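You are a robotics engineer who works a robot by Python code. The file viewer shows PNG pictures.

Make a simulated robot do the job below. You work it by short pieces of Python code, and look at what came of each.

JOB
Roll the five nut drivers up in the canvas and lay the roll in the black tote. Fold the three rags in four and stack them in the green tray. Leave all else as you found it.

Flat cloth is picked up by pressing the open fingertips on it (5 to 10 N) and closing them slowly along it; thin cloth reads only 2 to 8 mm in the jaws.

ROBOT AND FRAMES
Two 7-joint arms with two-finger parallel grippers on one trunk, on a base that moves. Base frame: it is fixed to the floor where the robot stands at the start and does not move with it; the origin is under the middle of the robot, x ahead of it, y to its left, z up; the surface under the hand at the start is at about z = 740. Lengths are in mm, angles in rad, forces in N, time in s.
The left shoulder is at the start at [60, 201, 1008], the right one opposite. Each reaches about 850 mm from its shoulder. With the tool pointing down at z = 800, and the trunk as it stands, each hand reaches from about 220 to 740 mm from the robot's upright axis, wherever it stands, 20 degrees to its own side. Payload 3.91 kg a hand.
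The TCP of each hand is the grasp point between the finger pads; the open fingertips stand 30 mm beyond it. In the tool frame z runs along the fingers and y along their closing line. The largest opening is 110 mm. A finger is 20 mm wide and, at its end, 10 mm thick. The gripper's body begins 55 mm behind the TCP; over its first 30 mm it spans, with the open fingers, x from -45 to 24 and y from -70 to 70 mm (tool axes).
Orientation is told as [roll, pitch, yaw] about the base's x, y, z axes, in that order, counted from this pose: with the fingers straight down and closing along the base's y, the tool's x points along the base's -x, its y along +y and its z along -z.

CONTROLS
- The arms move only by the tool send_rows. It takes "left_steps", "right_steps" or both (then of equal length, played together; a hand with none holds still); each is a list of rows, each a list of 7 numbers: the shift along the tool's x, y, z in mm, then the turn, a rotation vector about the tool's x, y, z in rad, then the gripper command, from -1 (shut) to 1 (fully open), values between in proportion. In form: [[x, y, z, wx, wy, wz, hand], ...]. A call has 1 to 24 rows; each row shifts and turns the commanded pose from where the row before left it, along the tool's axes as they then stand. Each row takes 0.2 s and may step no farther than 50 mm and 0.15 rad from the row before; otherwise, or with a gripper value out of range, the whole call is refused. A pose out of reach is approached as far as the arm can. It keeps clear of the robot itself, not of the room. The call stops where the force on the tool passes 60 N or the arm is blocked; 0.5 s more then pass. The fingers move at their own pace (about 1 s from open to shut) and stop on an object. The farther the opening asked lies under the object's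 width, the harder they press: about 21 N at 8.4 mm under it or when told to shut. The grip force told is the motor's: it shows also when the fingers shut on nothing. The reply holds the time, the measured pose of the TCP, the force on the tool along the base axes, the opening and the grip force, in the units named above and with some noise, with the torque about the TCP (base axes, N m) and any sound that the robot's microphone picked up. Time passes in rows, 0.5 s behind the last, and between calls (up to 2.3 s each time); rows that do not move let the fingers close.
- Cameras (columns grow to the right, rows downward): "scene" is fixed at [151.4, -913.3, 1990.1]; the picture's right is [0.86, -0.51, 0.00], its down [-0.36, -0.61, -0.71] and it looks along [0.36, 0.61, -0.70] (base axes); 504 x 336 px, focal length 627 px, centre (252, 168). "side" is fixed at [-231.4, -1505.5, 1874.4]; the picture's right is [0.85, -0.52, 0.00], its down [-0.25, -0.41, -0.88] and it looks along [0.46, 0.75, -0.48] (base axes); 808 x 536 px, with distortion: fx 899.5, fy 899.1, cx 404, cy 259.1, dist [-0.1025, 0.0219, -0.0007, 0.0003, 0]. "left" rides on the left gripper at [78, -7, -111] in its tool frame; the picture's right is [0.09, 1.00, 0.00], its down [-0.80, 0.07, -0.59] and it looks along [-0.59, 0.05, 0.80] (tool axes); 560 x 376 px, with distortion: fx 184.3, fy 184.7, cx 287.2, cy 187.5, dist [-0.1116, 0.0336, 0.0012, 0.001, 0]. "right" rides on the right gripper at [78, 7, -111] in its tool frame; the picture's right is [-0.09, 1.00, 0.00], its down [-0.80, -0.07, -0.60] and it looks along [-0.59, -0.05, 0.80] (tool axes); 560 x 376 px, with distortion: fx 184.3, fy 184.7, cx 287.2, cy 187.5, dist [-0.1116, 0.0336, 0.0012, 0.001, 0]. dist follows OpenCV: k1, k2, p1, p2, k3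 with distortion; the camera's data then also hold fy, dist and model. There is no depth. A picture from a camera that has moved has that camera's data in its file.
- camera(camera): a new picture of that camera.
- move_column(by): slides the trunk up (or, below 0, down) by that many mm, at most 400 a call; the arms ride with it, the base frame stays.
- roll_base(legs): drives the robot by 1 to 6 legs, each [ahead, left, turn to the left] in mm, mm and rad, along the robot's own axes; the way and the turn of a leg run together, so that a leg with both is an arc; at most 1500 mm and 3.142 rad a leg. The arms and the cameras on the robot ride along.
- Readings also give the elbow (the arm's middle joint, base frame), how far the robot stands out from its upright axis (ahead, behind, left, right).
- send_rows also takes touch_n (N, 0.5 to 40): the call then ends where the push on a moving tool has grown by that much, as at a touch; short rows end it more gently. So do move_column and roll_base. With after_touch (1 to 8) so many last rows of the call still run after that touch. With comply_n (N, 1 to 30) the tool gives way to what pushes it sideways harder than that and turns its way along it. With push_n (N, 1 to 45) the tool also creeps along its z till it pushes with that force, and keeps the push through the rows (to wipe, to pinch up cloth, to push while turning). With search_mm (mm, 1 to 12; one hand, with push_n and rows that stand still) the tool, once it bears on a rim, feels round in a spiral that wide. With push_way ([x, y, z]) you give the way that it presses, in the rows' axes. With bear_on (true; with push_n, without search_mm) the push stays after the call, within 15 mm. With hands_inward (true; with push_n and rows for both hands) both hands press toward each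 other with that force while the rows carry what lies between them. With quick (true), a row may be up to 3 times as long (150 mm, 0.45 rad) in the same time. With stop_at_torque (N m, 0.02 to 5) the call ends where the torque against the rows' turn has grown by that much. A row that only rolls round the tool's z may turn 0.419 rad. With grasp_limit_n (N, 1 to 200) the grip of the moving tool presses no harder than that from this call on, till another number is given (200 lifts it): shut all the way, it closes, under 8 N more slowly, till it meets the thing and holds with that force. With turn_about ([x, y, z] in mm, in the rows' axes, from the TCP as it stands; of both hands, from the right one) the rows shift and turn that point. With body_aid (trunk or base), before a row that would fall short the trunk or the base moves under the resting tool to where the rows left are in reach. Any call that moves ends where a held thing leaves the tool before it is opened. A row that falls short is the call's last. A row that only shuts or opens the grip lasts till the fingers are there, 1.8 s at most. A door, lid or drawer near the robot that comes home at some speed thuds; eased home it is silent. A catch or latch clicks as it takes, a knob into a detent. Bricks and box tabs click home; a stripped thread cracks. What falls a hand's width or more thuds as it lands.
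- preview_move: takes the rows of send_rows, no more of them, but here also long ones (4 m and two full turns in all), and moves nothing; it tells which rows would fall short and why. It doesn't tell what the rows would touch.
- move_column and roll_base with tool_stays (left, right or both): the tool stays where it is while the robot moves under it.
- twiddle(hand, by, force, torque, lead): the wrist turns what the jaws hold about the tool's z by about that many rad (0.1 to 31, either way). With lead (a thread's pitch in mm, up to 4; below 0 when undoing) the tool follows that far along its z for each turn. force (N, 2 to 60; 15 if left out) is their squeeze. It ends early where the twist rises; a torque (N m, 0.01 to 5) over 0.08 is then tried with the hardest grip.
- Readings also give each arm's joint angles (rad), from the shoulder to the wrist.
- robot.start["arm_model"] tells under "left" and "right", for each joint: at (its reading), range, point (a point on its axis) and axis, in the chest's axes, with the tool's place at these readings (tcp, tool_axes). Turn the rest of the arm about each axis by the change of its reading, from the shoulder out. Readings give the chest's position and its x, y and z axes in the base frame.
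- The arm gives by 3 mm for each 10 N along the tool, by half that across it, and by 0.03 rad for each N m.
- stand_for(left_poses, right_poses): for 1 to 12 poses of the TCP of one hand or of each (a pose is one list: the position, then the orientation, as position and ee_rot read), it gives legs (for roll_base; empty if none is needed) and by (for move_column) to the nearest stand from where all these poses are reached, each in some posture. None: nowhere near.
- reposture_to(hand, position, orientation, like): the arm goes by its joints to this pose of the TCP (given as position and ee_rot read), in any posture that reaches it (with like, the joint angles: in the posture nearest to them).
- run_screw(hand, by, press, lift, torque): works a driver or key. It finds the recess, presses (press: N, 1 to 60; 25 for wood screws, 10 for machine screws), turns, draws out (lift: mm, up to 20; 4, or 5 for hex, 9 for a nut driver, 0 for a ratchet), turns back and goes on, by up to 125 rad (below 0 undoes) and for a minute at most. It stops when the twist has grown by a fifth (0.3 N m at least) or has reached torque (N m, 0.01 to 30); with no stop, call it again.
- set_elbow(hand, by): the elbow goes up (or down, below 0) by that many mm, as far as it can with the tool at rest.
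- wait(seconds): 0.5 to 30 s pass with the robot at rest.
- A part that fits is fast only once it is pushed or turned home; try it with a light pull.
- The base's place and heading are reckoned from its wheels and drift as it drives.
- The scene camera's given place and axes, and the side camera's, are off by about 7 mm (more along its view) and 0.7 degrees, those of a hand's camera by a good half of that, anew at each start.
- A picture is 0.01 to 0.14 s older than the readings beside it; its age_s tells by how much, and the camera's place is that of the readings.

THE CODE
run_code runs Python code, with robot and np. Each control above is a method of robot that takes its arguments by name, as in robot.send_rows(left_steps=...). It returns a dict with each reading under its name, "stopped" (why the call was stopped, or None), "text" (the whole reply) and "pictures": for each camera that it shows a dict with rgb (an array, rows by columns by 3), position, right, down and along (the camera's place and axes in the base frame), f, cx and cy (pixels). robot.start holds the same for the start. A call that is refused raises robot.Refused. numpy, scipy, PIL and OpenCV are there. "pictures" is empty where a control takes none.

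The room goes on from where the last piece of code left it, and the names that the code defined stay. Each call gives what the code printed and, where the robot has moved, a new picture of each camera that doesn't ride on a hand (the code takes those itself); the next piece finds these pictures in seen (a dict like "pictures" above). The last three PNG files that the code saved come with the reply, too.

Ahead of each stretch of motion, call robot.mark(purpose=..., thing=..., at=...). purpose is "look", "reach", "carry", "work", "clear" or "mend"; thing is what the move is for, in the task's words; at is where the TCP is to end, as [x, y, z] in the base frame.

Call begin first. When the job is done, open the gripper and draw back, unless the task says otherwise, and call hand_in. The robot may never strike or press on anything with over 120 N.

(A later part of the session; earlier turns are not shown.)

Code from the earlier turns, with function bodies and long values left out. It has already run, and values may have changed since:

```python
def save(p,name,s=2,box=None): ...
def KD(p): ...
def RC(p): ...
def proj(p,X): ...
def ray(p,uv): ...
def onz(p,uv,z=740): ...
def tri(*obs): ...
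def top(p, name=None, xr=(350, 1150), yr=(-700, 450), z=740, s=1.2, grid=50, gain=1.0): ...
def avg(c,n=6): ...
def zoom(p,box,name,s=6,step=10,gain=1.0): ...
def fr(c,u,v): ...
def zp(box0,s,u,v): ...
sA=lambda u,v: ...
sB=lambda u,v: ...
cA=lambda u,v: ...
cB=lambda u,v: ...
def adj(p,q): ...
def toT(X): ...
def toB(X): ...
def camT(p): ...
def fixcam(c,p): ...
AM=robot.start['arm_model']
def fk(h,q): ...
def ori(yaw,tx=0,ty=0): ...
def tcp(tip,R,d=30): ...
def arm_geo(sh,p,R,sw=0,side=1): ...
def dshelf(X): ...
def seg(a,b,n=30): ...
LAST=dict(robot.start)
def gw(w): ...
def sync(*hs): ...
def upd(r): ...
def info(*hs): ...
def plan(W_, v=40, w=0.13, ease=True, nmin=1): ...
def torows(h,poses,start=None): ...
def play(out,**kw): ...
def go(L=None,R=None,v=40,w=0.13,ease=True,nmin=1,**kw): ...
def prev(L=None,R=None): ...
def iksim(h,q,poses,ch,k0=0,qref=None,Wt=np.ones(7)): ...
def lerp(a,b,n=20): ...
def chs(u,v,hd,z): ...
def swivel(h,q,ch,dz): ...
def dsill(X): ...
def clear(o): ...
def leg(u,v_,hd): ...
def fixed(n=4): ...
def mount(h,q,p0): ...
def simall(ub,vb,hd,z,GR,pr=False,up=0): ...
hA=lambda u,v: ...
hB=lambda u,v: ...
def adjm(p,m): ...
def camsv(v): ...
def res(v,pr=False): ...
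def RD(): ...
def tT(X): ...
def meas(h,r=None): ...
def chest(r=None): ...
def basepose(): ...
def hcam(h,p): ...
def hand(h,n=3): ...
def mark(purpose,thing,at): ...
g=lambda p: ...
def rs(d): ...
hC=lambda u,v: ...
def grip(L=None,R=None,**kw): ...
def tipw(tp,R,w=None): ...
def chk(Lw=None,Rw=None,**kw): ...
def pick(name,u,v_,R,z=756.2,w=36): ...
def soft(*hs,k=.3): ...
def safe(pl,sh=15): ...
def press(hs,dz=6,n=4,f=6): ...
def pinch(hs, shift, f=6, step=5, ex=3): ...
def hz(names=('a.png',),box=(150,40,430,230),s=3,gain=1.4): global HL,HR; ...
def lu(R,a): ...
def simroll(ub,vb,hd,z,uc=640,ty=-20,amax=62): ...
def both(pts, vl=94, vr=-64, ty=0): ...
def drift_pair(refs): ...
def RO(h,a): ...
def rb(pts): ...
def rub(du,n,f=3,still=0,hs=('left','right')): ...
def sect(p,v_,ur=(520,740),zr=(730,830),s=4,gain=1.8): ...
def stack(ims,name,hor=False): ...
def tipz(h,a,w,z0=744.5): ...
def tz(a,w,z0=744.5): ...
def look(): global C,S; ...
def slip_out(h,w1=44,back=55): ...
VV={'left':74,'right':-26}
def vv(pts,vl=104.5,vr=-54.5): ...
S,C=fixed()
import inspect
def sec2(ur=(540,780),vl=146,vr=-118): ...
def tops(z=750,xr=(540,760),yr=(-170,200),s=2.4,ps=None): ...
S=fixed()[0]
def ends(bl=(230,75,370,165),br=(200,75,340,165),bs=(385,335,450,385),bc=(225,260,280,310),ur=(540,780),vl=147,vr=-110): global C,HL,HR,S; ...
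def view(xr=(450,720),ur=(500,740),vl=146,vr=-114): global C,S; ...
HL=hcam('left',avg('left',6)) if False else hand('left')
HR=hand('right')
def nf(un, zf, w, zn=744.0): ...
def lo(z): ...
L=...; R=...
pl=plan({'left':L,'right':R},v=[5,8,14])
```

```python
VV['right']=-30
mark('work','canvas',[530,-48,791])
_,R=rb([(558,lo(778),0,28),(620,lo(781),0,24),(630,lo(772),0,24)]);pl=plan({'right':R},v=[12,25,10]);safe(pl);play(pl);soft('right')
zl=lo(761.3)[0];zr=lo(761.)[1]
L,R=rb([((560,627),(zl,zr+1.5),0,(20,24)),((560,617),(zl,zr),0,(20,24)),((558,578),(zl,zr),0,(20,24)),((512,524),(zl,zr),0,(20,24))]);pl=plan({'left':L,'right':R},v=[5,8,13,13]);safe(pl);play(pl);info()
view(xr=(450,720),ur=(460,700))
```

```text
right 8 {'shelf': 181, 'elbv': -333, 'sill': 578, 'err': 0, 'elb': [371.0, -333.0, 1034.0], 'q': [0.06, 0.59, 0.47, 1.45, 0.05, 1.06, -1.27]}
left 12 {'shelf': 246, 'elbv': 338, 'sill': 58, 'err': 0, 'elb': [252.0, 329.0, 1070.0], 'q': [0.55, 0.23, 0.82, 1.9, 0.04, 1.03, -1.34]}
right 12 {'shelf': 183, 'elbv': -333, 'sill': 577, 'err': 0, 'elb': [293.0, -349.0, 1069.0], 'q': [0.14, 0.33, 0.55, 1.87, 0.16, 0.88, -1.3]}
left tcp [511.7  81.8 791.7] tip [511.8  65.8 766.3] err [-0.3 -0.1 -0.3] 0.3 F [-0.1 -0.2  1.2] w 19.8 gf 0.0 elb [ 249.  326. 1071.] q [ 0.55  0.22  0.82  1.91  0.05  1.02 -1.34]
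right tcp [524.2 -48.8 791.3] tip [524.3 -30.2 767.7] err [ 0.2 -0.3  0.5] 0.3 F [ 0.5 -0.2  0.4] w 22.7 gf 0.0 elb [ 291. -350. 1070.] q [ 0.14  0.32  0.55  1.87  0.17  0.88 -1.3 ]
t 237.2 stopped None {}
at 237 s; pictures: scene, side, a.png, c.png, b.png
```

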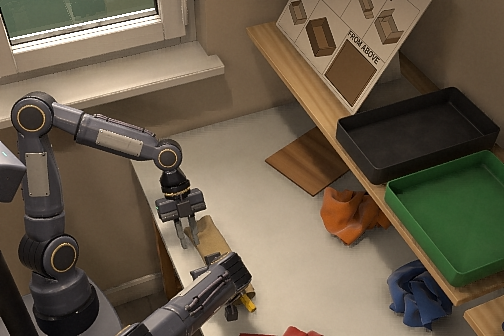

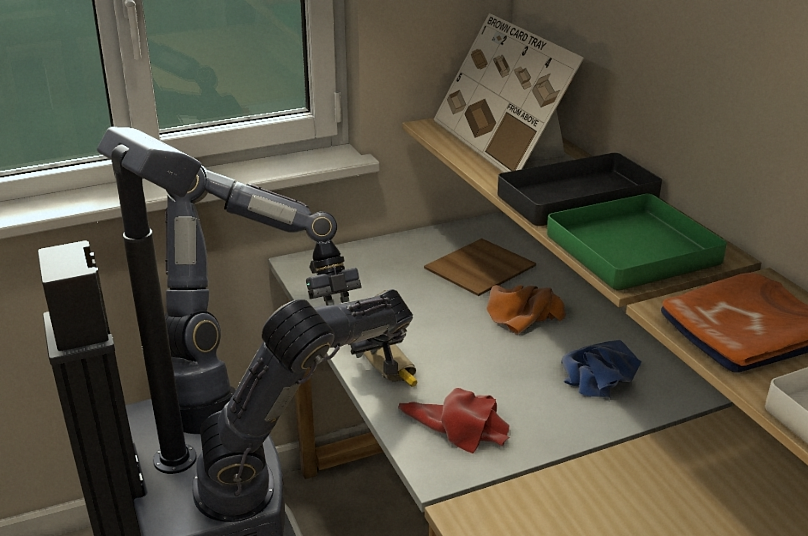

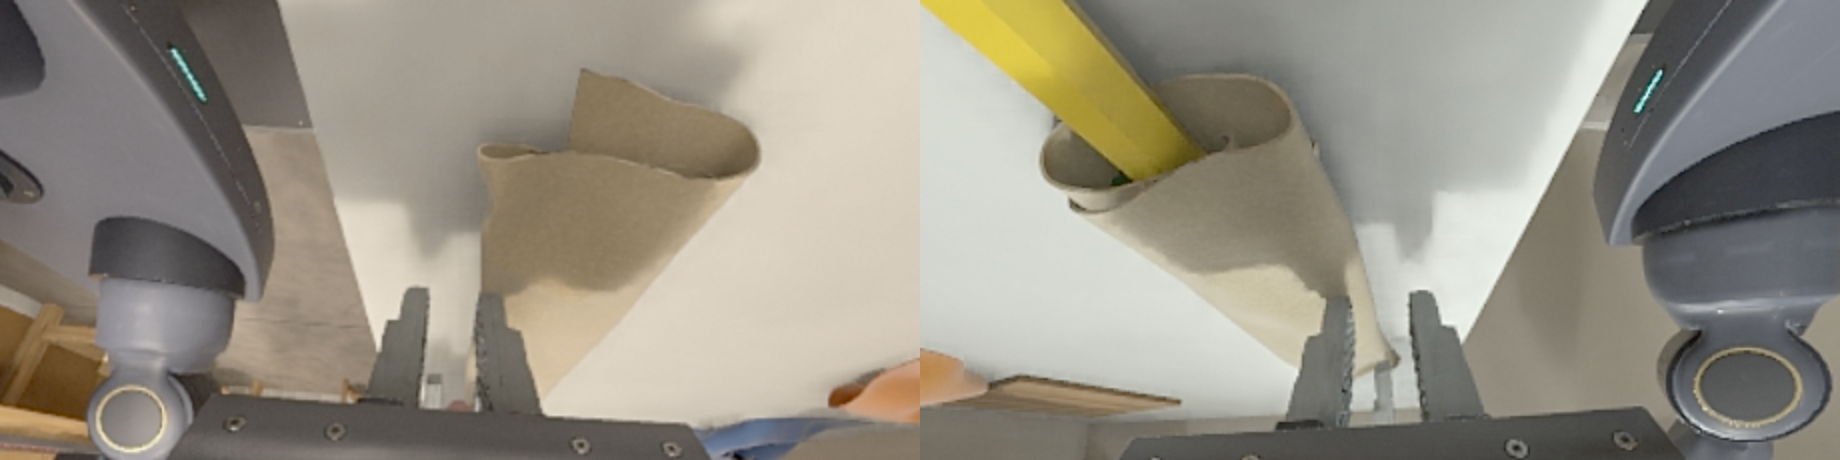

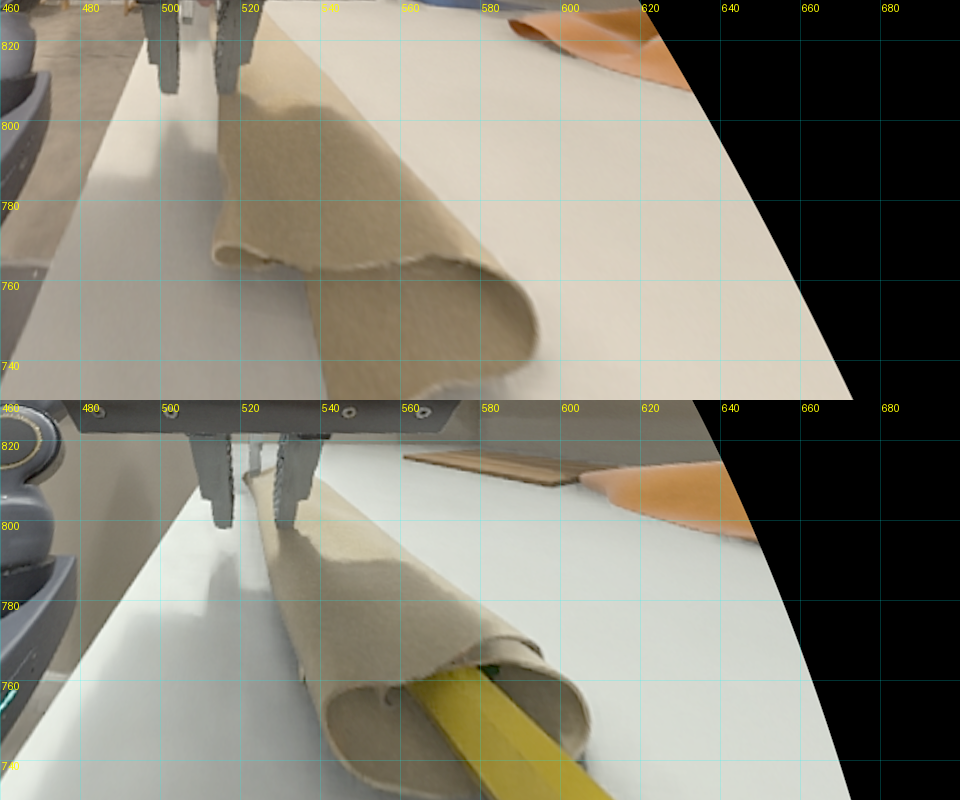

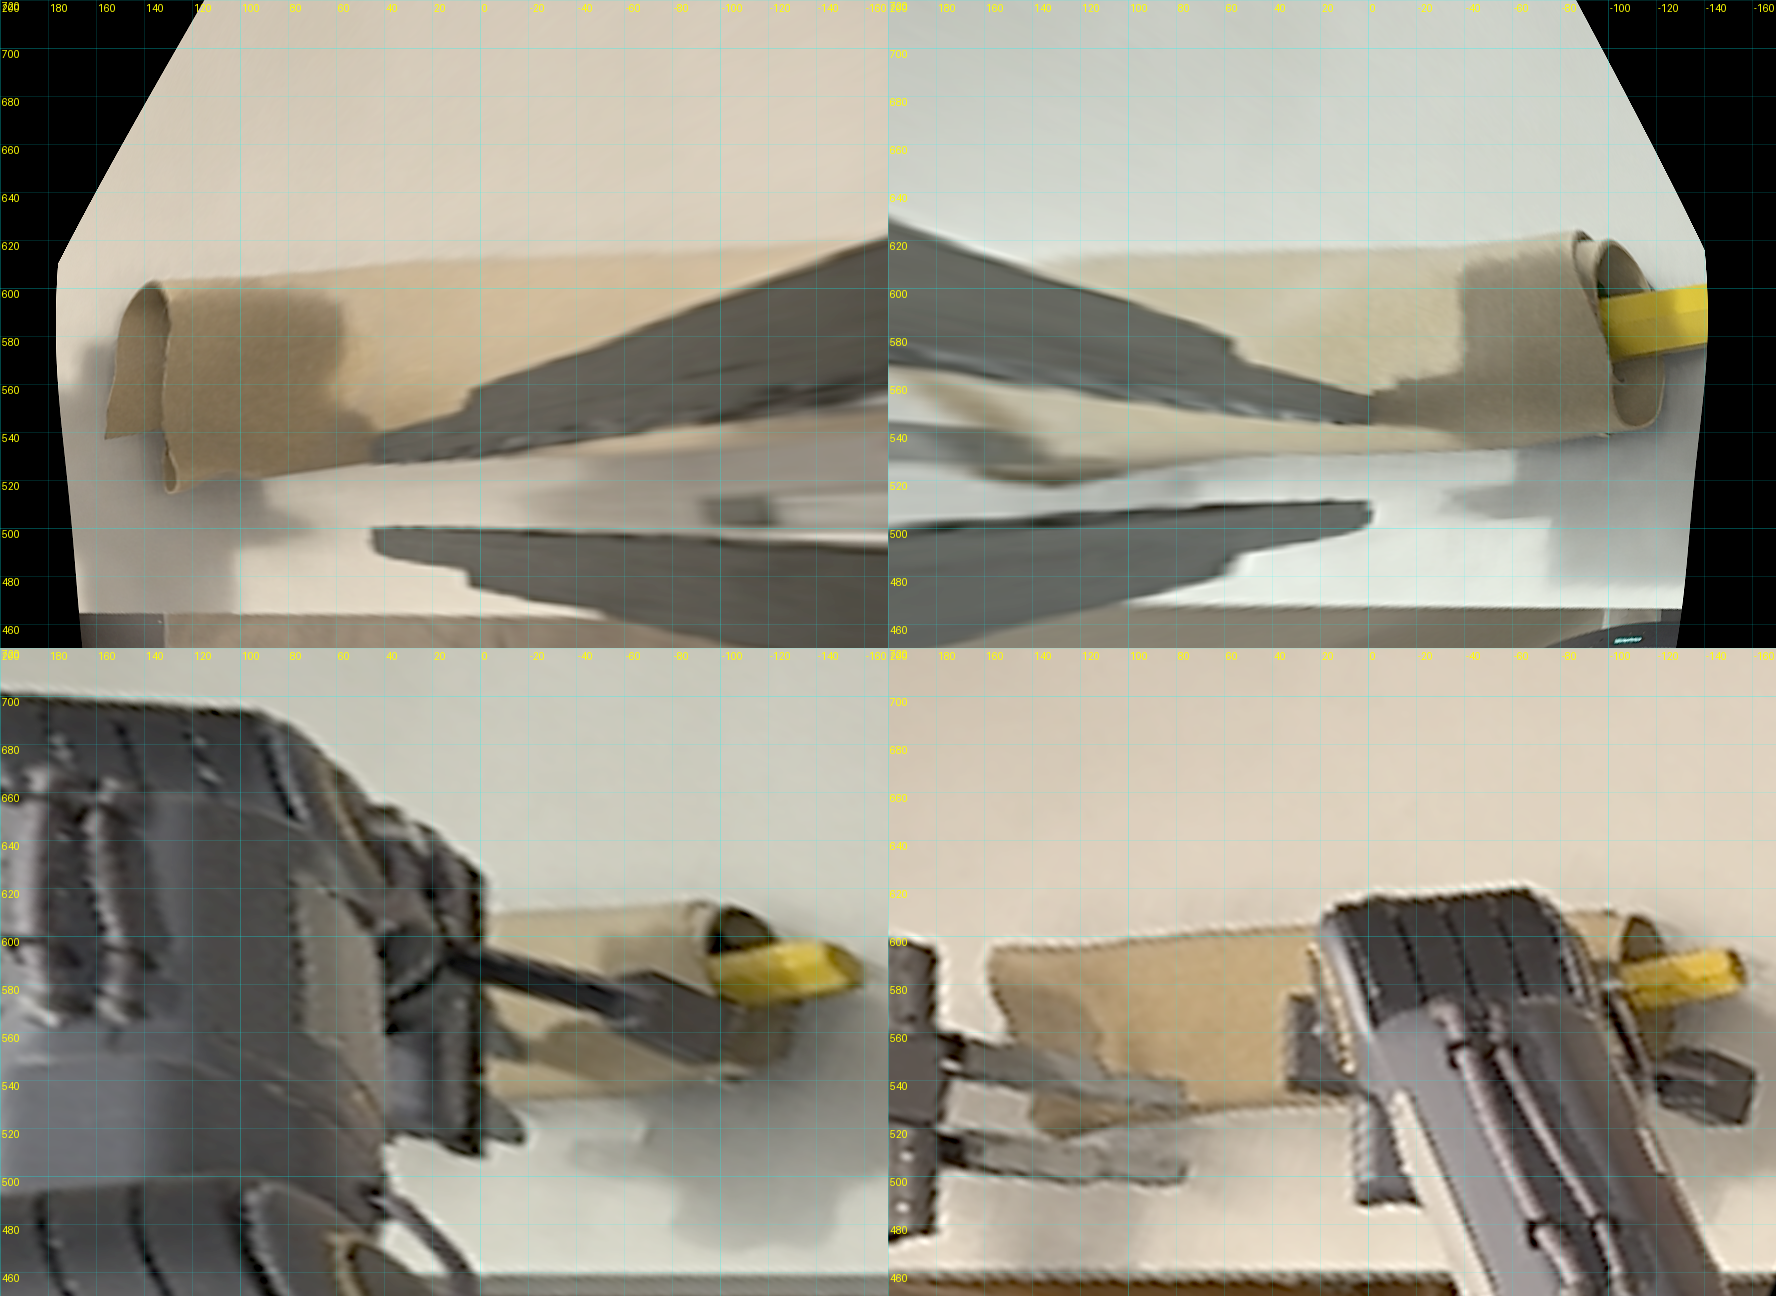

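```python
print(LAST['text']);print(basepose(),chest())
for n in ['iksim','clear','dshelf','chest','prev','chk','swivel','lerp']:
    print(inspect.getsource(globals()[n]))
tops(750,xr=(450,800),yr=(-470,-60),s=2.1,ps=(S,C))
```

```text
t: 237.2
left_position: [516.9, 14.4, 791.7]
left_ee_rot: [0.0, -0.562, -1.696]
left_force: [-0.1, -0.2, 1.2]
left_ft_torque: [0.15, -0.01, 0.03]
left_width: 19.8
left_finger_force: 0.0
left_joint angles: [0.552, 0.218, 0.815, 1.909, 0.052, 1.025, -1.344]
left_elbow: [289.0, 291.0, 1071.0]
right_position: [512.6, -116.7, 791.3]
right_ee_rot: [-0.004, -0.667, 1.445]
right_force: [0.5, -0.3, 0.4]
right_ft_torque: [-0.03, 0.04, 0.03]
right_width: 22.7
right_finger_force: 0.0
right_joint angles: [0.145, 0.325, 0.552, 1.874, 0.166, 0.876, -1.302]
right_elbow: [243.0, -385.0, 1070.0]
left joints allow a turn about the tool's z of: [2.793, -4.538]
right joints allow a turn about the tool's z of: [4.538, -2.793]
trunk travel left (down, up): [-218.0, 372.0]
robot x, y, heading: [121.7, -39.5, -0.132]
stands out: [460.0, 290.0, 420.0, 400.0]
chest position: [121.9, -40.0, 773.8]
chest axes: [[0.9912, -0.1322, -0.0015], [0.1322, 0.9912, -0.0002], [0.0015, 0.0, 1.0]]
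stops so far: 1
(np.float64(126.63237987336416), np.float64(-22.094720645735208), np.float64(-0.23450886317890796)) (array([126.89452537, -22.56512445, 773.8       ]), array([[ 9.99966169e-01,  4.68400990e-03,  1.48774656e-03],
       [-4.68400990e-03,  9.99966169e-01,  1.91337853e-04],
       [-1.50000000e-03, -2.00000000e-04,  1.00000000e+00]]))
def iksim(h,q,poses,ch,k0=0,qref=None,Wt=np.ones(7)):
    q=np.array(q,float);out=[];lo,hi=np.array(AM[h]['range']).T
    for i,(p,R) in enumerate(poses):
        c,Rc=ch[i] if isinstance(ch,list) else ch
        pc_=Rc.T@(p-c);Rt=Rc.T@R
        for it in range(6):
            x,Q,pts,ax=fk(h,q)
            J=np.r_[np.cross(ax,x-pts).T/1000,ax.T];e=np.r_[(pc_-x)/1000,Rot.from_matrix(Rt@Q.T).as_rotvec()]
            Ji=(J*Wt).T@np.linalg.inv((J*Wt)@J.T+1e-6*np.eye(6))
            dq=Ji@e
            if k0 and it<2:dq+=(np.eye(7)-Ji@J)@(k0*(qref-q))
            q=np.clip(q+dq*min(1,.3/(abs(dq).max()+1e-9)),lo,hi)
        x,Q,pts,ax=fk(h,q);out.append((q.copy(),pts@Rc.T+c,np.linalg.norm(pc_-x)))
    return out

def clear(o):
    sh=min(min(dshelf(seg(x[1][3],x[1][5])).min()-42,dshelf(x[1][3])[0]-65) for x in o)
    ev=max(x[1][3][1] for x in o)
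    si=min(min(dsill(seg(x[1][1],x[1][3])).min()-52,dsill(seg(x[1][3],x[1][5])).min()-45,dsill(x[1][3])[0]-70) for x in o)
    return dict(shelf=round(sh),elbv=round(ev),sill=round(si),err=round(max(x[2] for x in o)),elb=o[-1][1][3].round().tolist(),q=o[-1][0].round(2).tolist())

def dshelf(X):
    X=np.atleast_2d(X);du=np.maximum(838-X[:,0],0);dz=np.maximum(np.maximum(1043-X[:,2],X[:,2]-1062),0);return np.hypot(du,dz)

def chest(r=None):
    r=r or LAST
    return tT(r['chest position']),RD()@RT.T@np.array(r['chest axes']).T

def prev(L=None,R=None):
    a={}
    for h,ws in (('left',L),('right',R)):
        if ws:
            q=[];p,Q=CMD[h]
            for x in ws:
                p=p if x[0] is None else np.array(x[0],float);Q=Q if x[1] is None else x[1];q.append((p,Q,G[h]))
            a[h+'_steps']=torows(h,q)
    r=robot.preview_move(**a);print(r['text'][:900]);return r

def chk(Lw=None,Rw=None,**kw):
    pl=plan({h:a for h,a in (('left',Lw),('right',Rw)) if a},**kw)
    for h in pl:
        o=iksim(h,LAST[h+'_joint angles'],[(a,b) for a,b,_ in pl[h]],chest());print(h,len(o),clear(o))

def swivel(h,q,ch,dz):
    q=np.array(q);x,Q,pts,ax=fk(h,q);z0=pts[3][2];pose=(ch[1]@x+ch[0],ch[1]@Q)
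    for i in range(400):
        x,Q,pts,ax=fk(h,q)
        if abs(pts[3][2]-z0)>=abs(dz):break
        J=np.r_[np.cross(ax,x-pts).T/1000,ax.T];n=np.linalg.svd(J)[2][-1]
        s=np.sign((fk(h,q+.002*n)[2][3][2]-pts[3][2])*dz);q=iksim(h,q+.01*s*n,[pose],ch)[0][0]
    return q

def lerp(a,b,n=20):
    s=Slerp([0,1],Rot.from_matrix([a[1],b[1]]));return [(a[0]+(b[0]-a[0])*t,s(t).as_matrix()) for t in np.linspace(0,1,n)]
at 237 s; pictures: b.png
```

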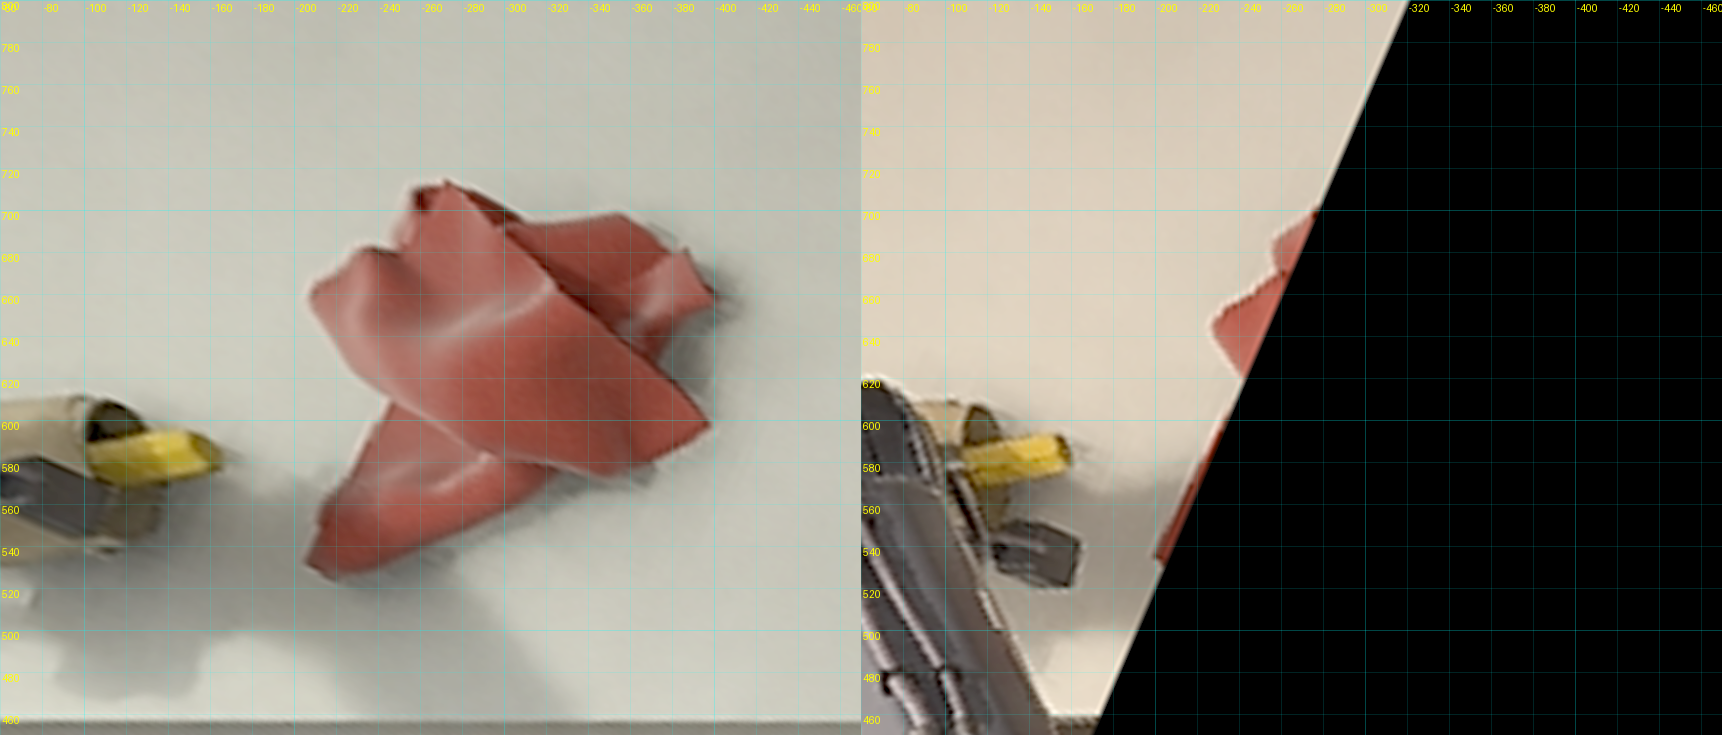

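```python
RP=ori(98,0,-20)
mark('reach','yellow nut driver',[588,-184,778])
R=[tipw([524,-40,788],RO('right',0),16),tipw([570,-150,800],RP,0),tipw([587,-174,778],RP,0),tipw([587,-174,750],RP,0)]
pl=plan({'right':R},v=[16,34,18,12]);safe(pl);play(pl);soft('right');info('right')
mark('work','yellow nut driver',[579,-120,778])
R=[tipw([586,-168,749],RP,0),tipw([578,-112,749],RP,0)]
pl=plan({'right':R},v=[6,8]);safe(pl);play(pl);info()
view(xr=(450,720),ur=(460,700))
```

```text
right 11 {'shelf': 202, 'elbv': -349, 'sill': 579, 'err': 0, 'elb': [317.0, -359.0, 1054.0], 'q': [0.22, 0.42, 0.43, 1.57, -0.17, 1.24, -1.46]}
right tcp [ 588.6 -184.3  777.8] tip [ 587.  -174.2  749.6] err [0. 0. 0.] 0.2 F [ 0.1 -0.3  0.2] w 0.0 gf 15.3 elb [ 316. -359. 1055.] q [ 0.21  0.41  0.43  1.58 -0.17  1.24 -1.46]
t 239.9 stopped None {}
right 10 {'shelf': 209, 'elbv': -342, 'sill': 595, 'err': 0, 'elb': [329.0, -342.0, 1056.0], 'q': [0.09, 0.45, 0.45, 1.61, -0.19, 1.18, -1.3]}
left tcp [512.   81.8 791.8] tip [512.1  65.9 766.4] err [ 0.  -0.1 -0.2] 0.1 F [-0.2 -0.4  1.1] w 19.8 gf 0.0 elb [ 249.  326. 1071.] q [ 0.55  0.22  0.82  1.91  0.05  1.03 -1.34]
right tcp [ 579.6 -122.1  778.1] tip [ 578.  -112.   749.9] err [0.2 0.  0.9] 0.3 F [ 0.3 -0.7  0.4] w 0.0 gf 15.0 elb [ 328. -343. 1057.] q [ 0.09  0.44  0.45  1.61 -0.19  1.18 -1.3 ]
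t 242.2 stopped None {}
at 242 s; pictures: scene, side, a.png, c.png, b.png
```

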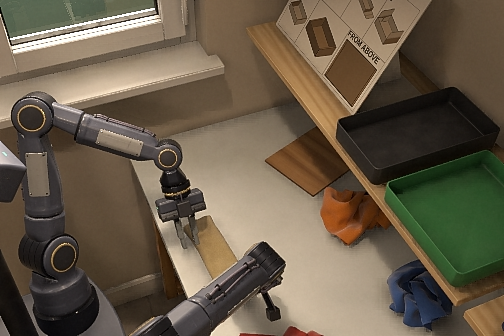

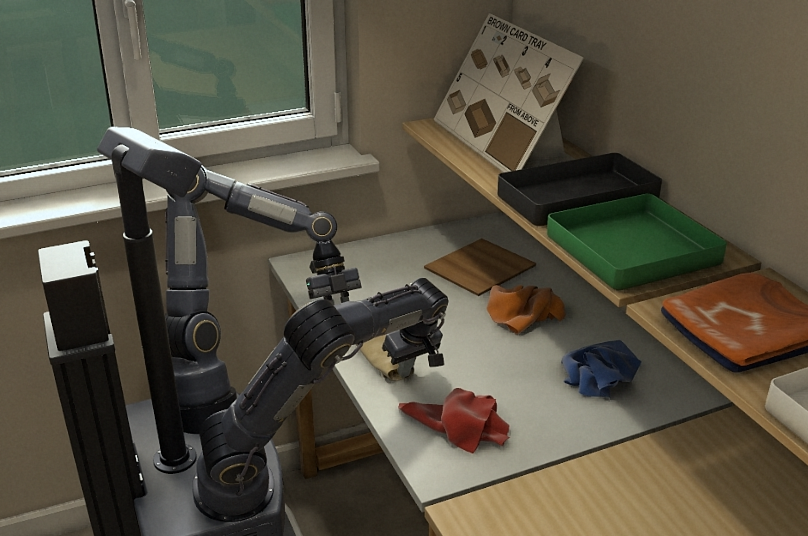

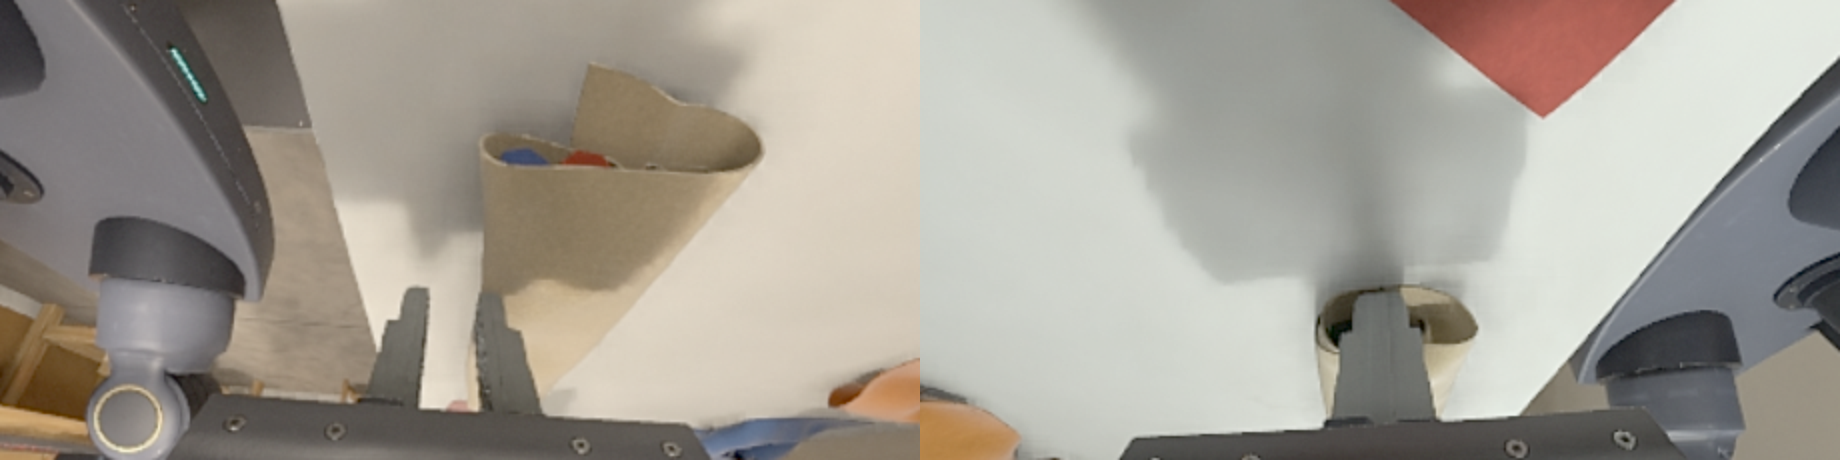

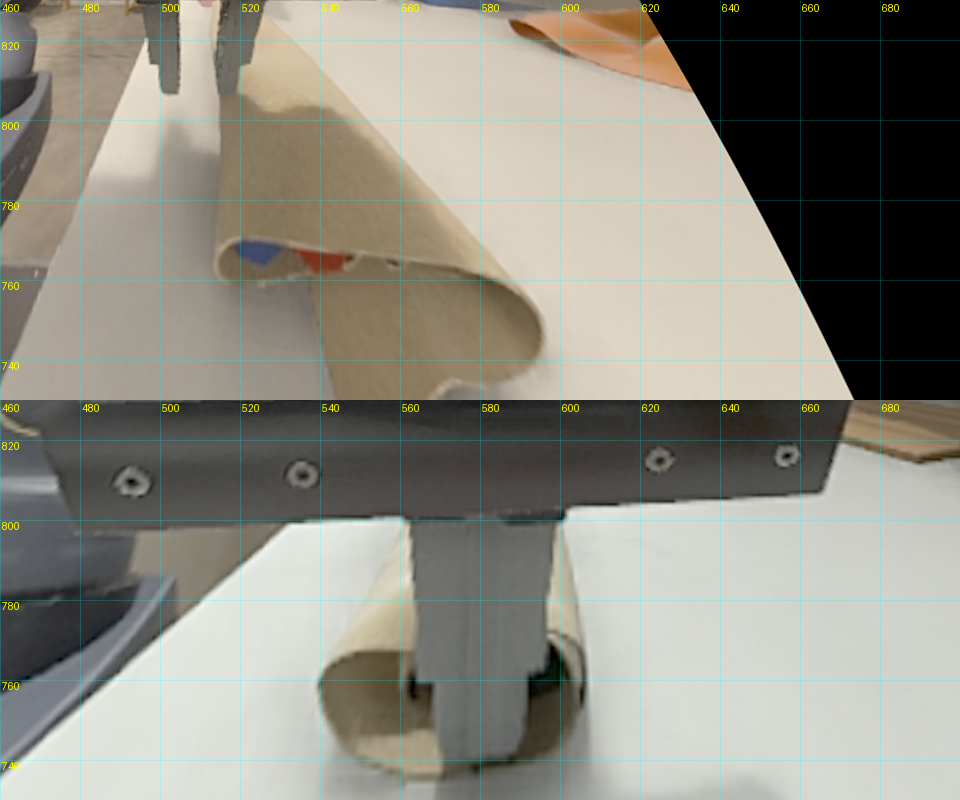

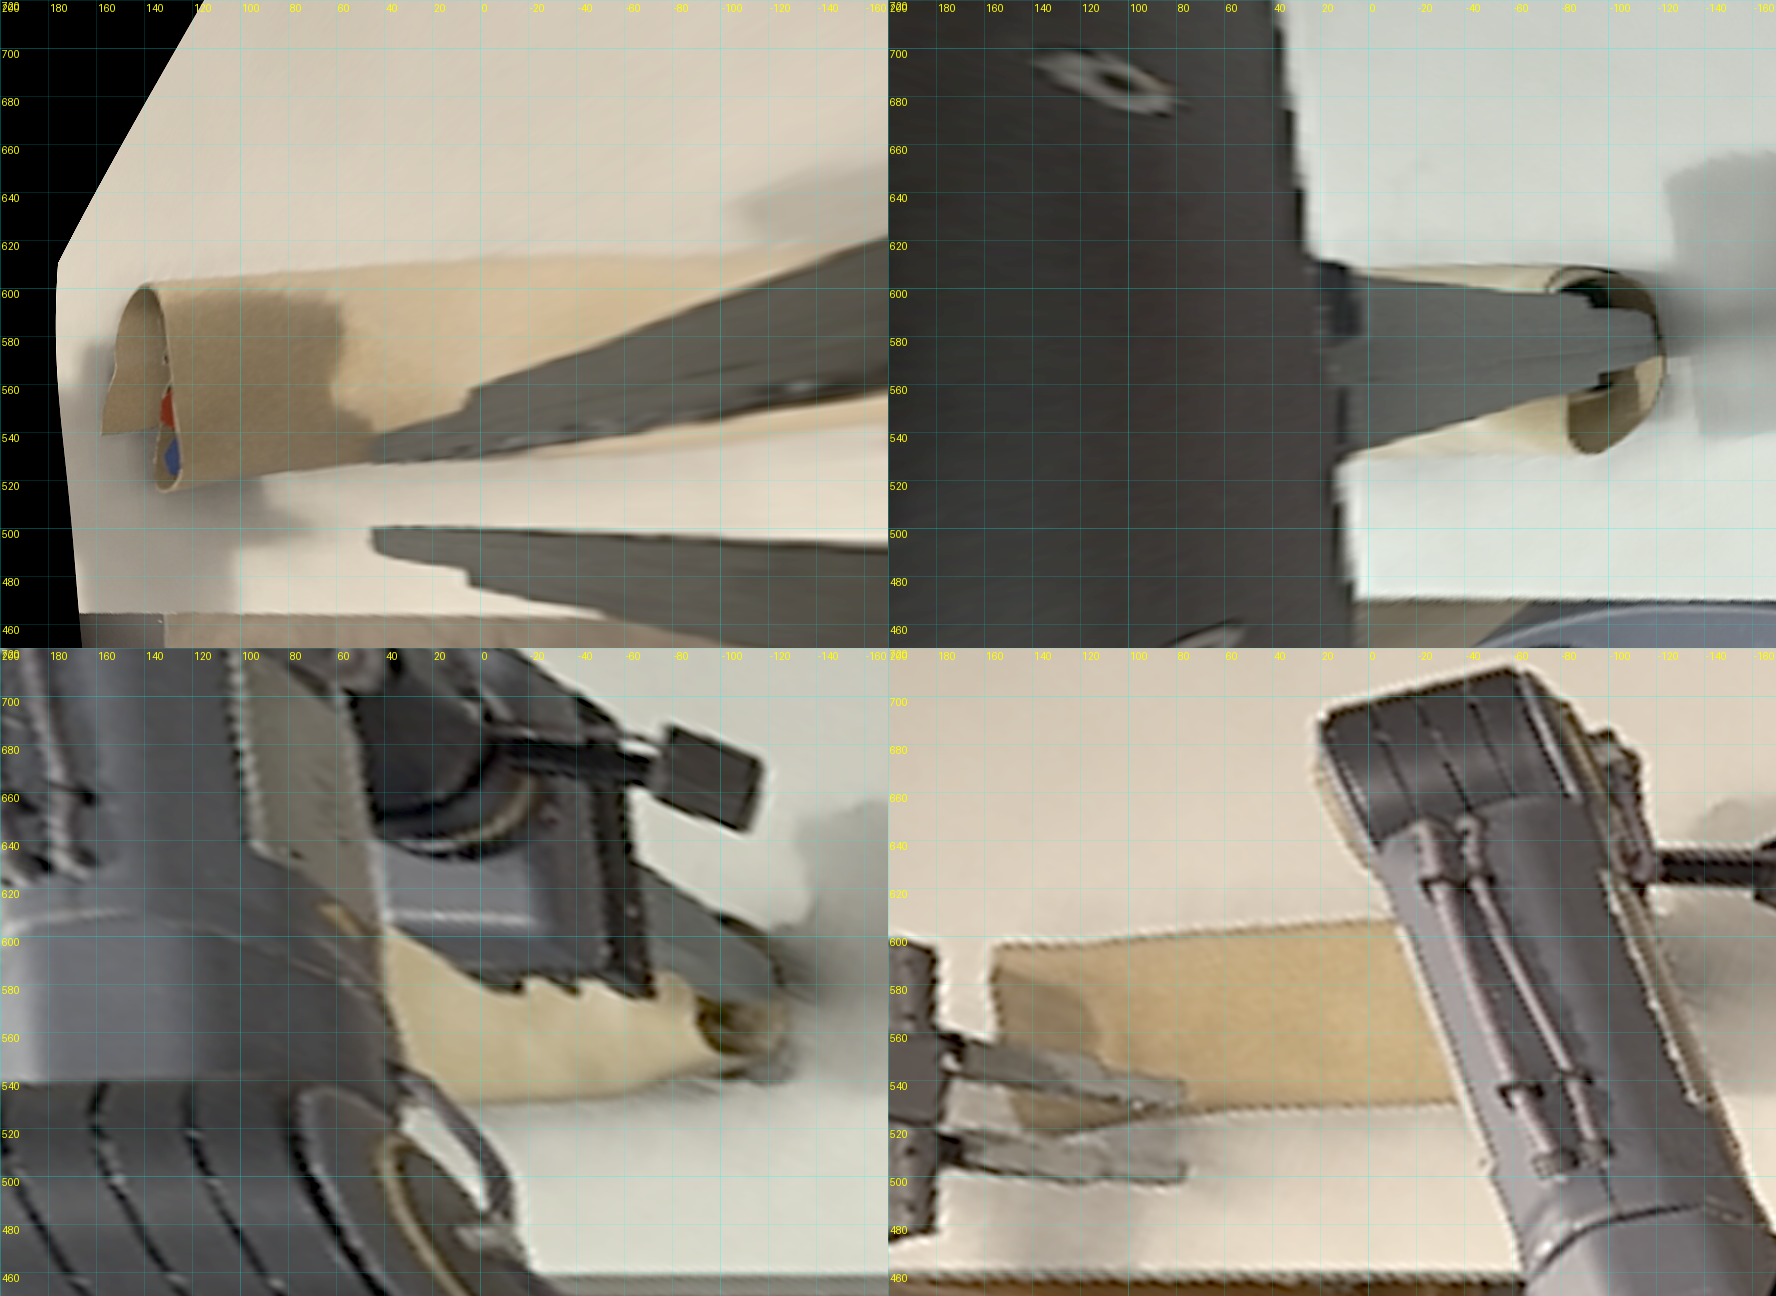

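```python
print(robot.start['stands out'],robot.start['chest position'],robot.start['left_position'],robot.start['right_position'])
stack([zoom(HL,(0,0,560,376),'a.png',2,0,1.8),zoom(HR,(0,0,560,376),'a.png',2,0,1.8)],'a.png',False)
zoom(S,(100,330,520,536),'c.png',4,0,2.2)
tops(1111,xr=(800,1200),yr=(-480,60),s=1.7,ps=(S,C))
print(AM['left']['range'],AM['right']['range'])
```

```text
[550.0, 290.0, 350.0, 320.0] [2.0, 0.2, 1007.7] [501.8, 229.9, 911.1] [417.7, -155.2, 909.9]
[[-2.25147, 2.25147], [-1.46608, 2.05949], [-2.56563, 2.56563], [0.03491, 2.6529], [-2.86234, 2.86234], [-2.00713, 2.00713], [-3.00197, 3.00197]] [[-2.25147, 2.25147], [-1.46608, 2.05949], [-2.56563, 2.56563], [0.03491, 2.6529], [-2.86234, 2.86234], [-2.00713, 2.00713], [-3.00197, 3.00197]]
at 242 s; pictures: a.png, c.png, b.png
```

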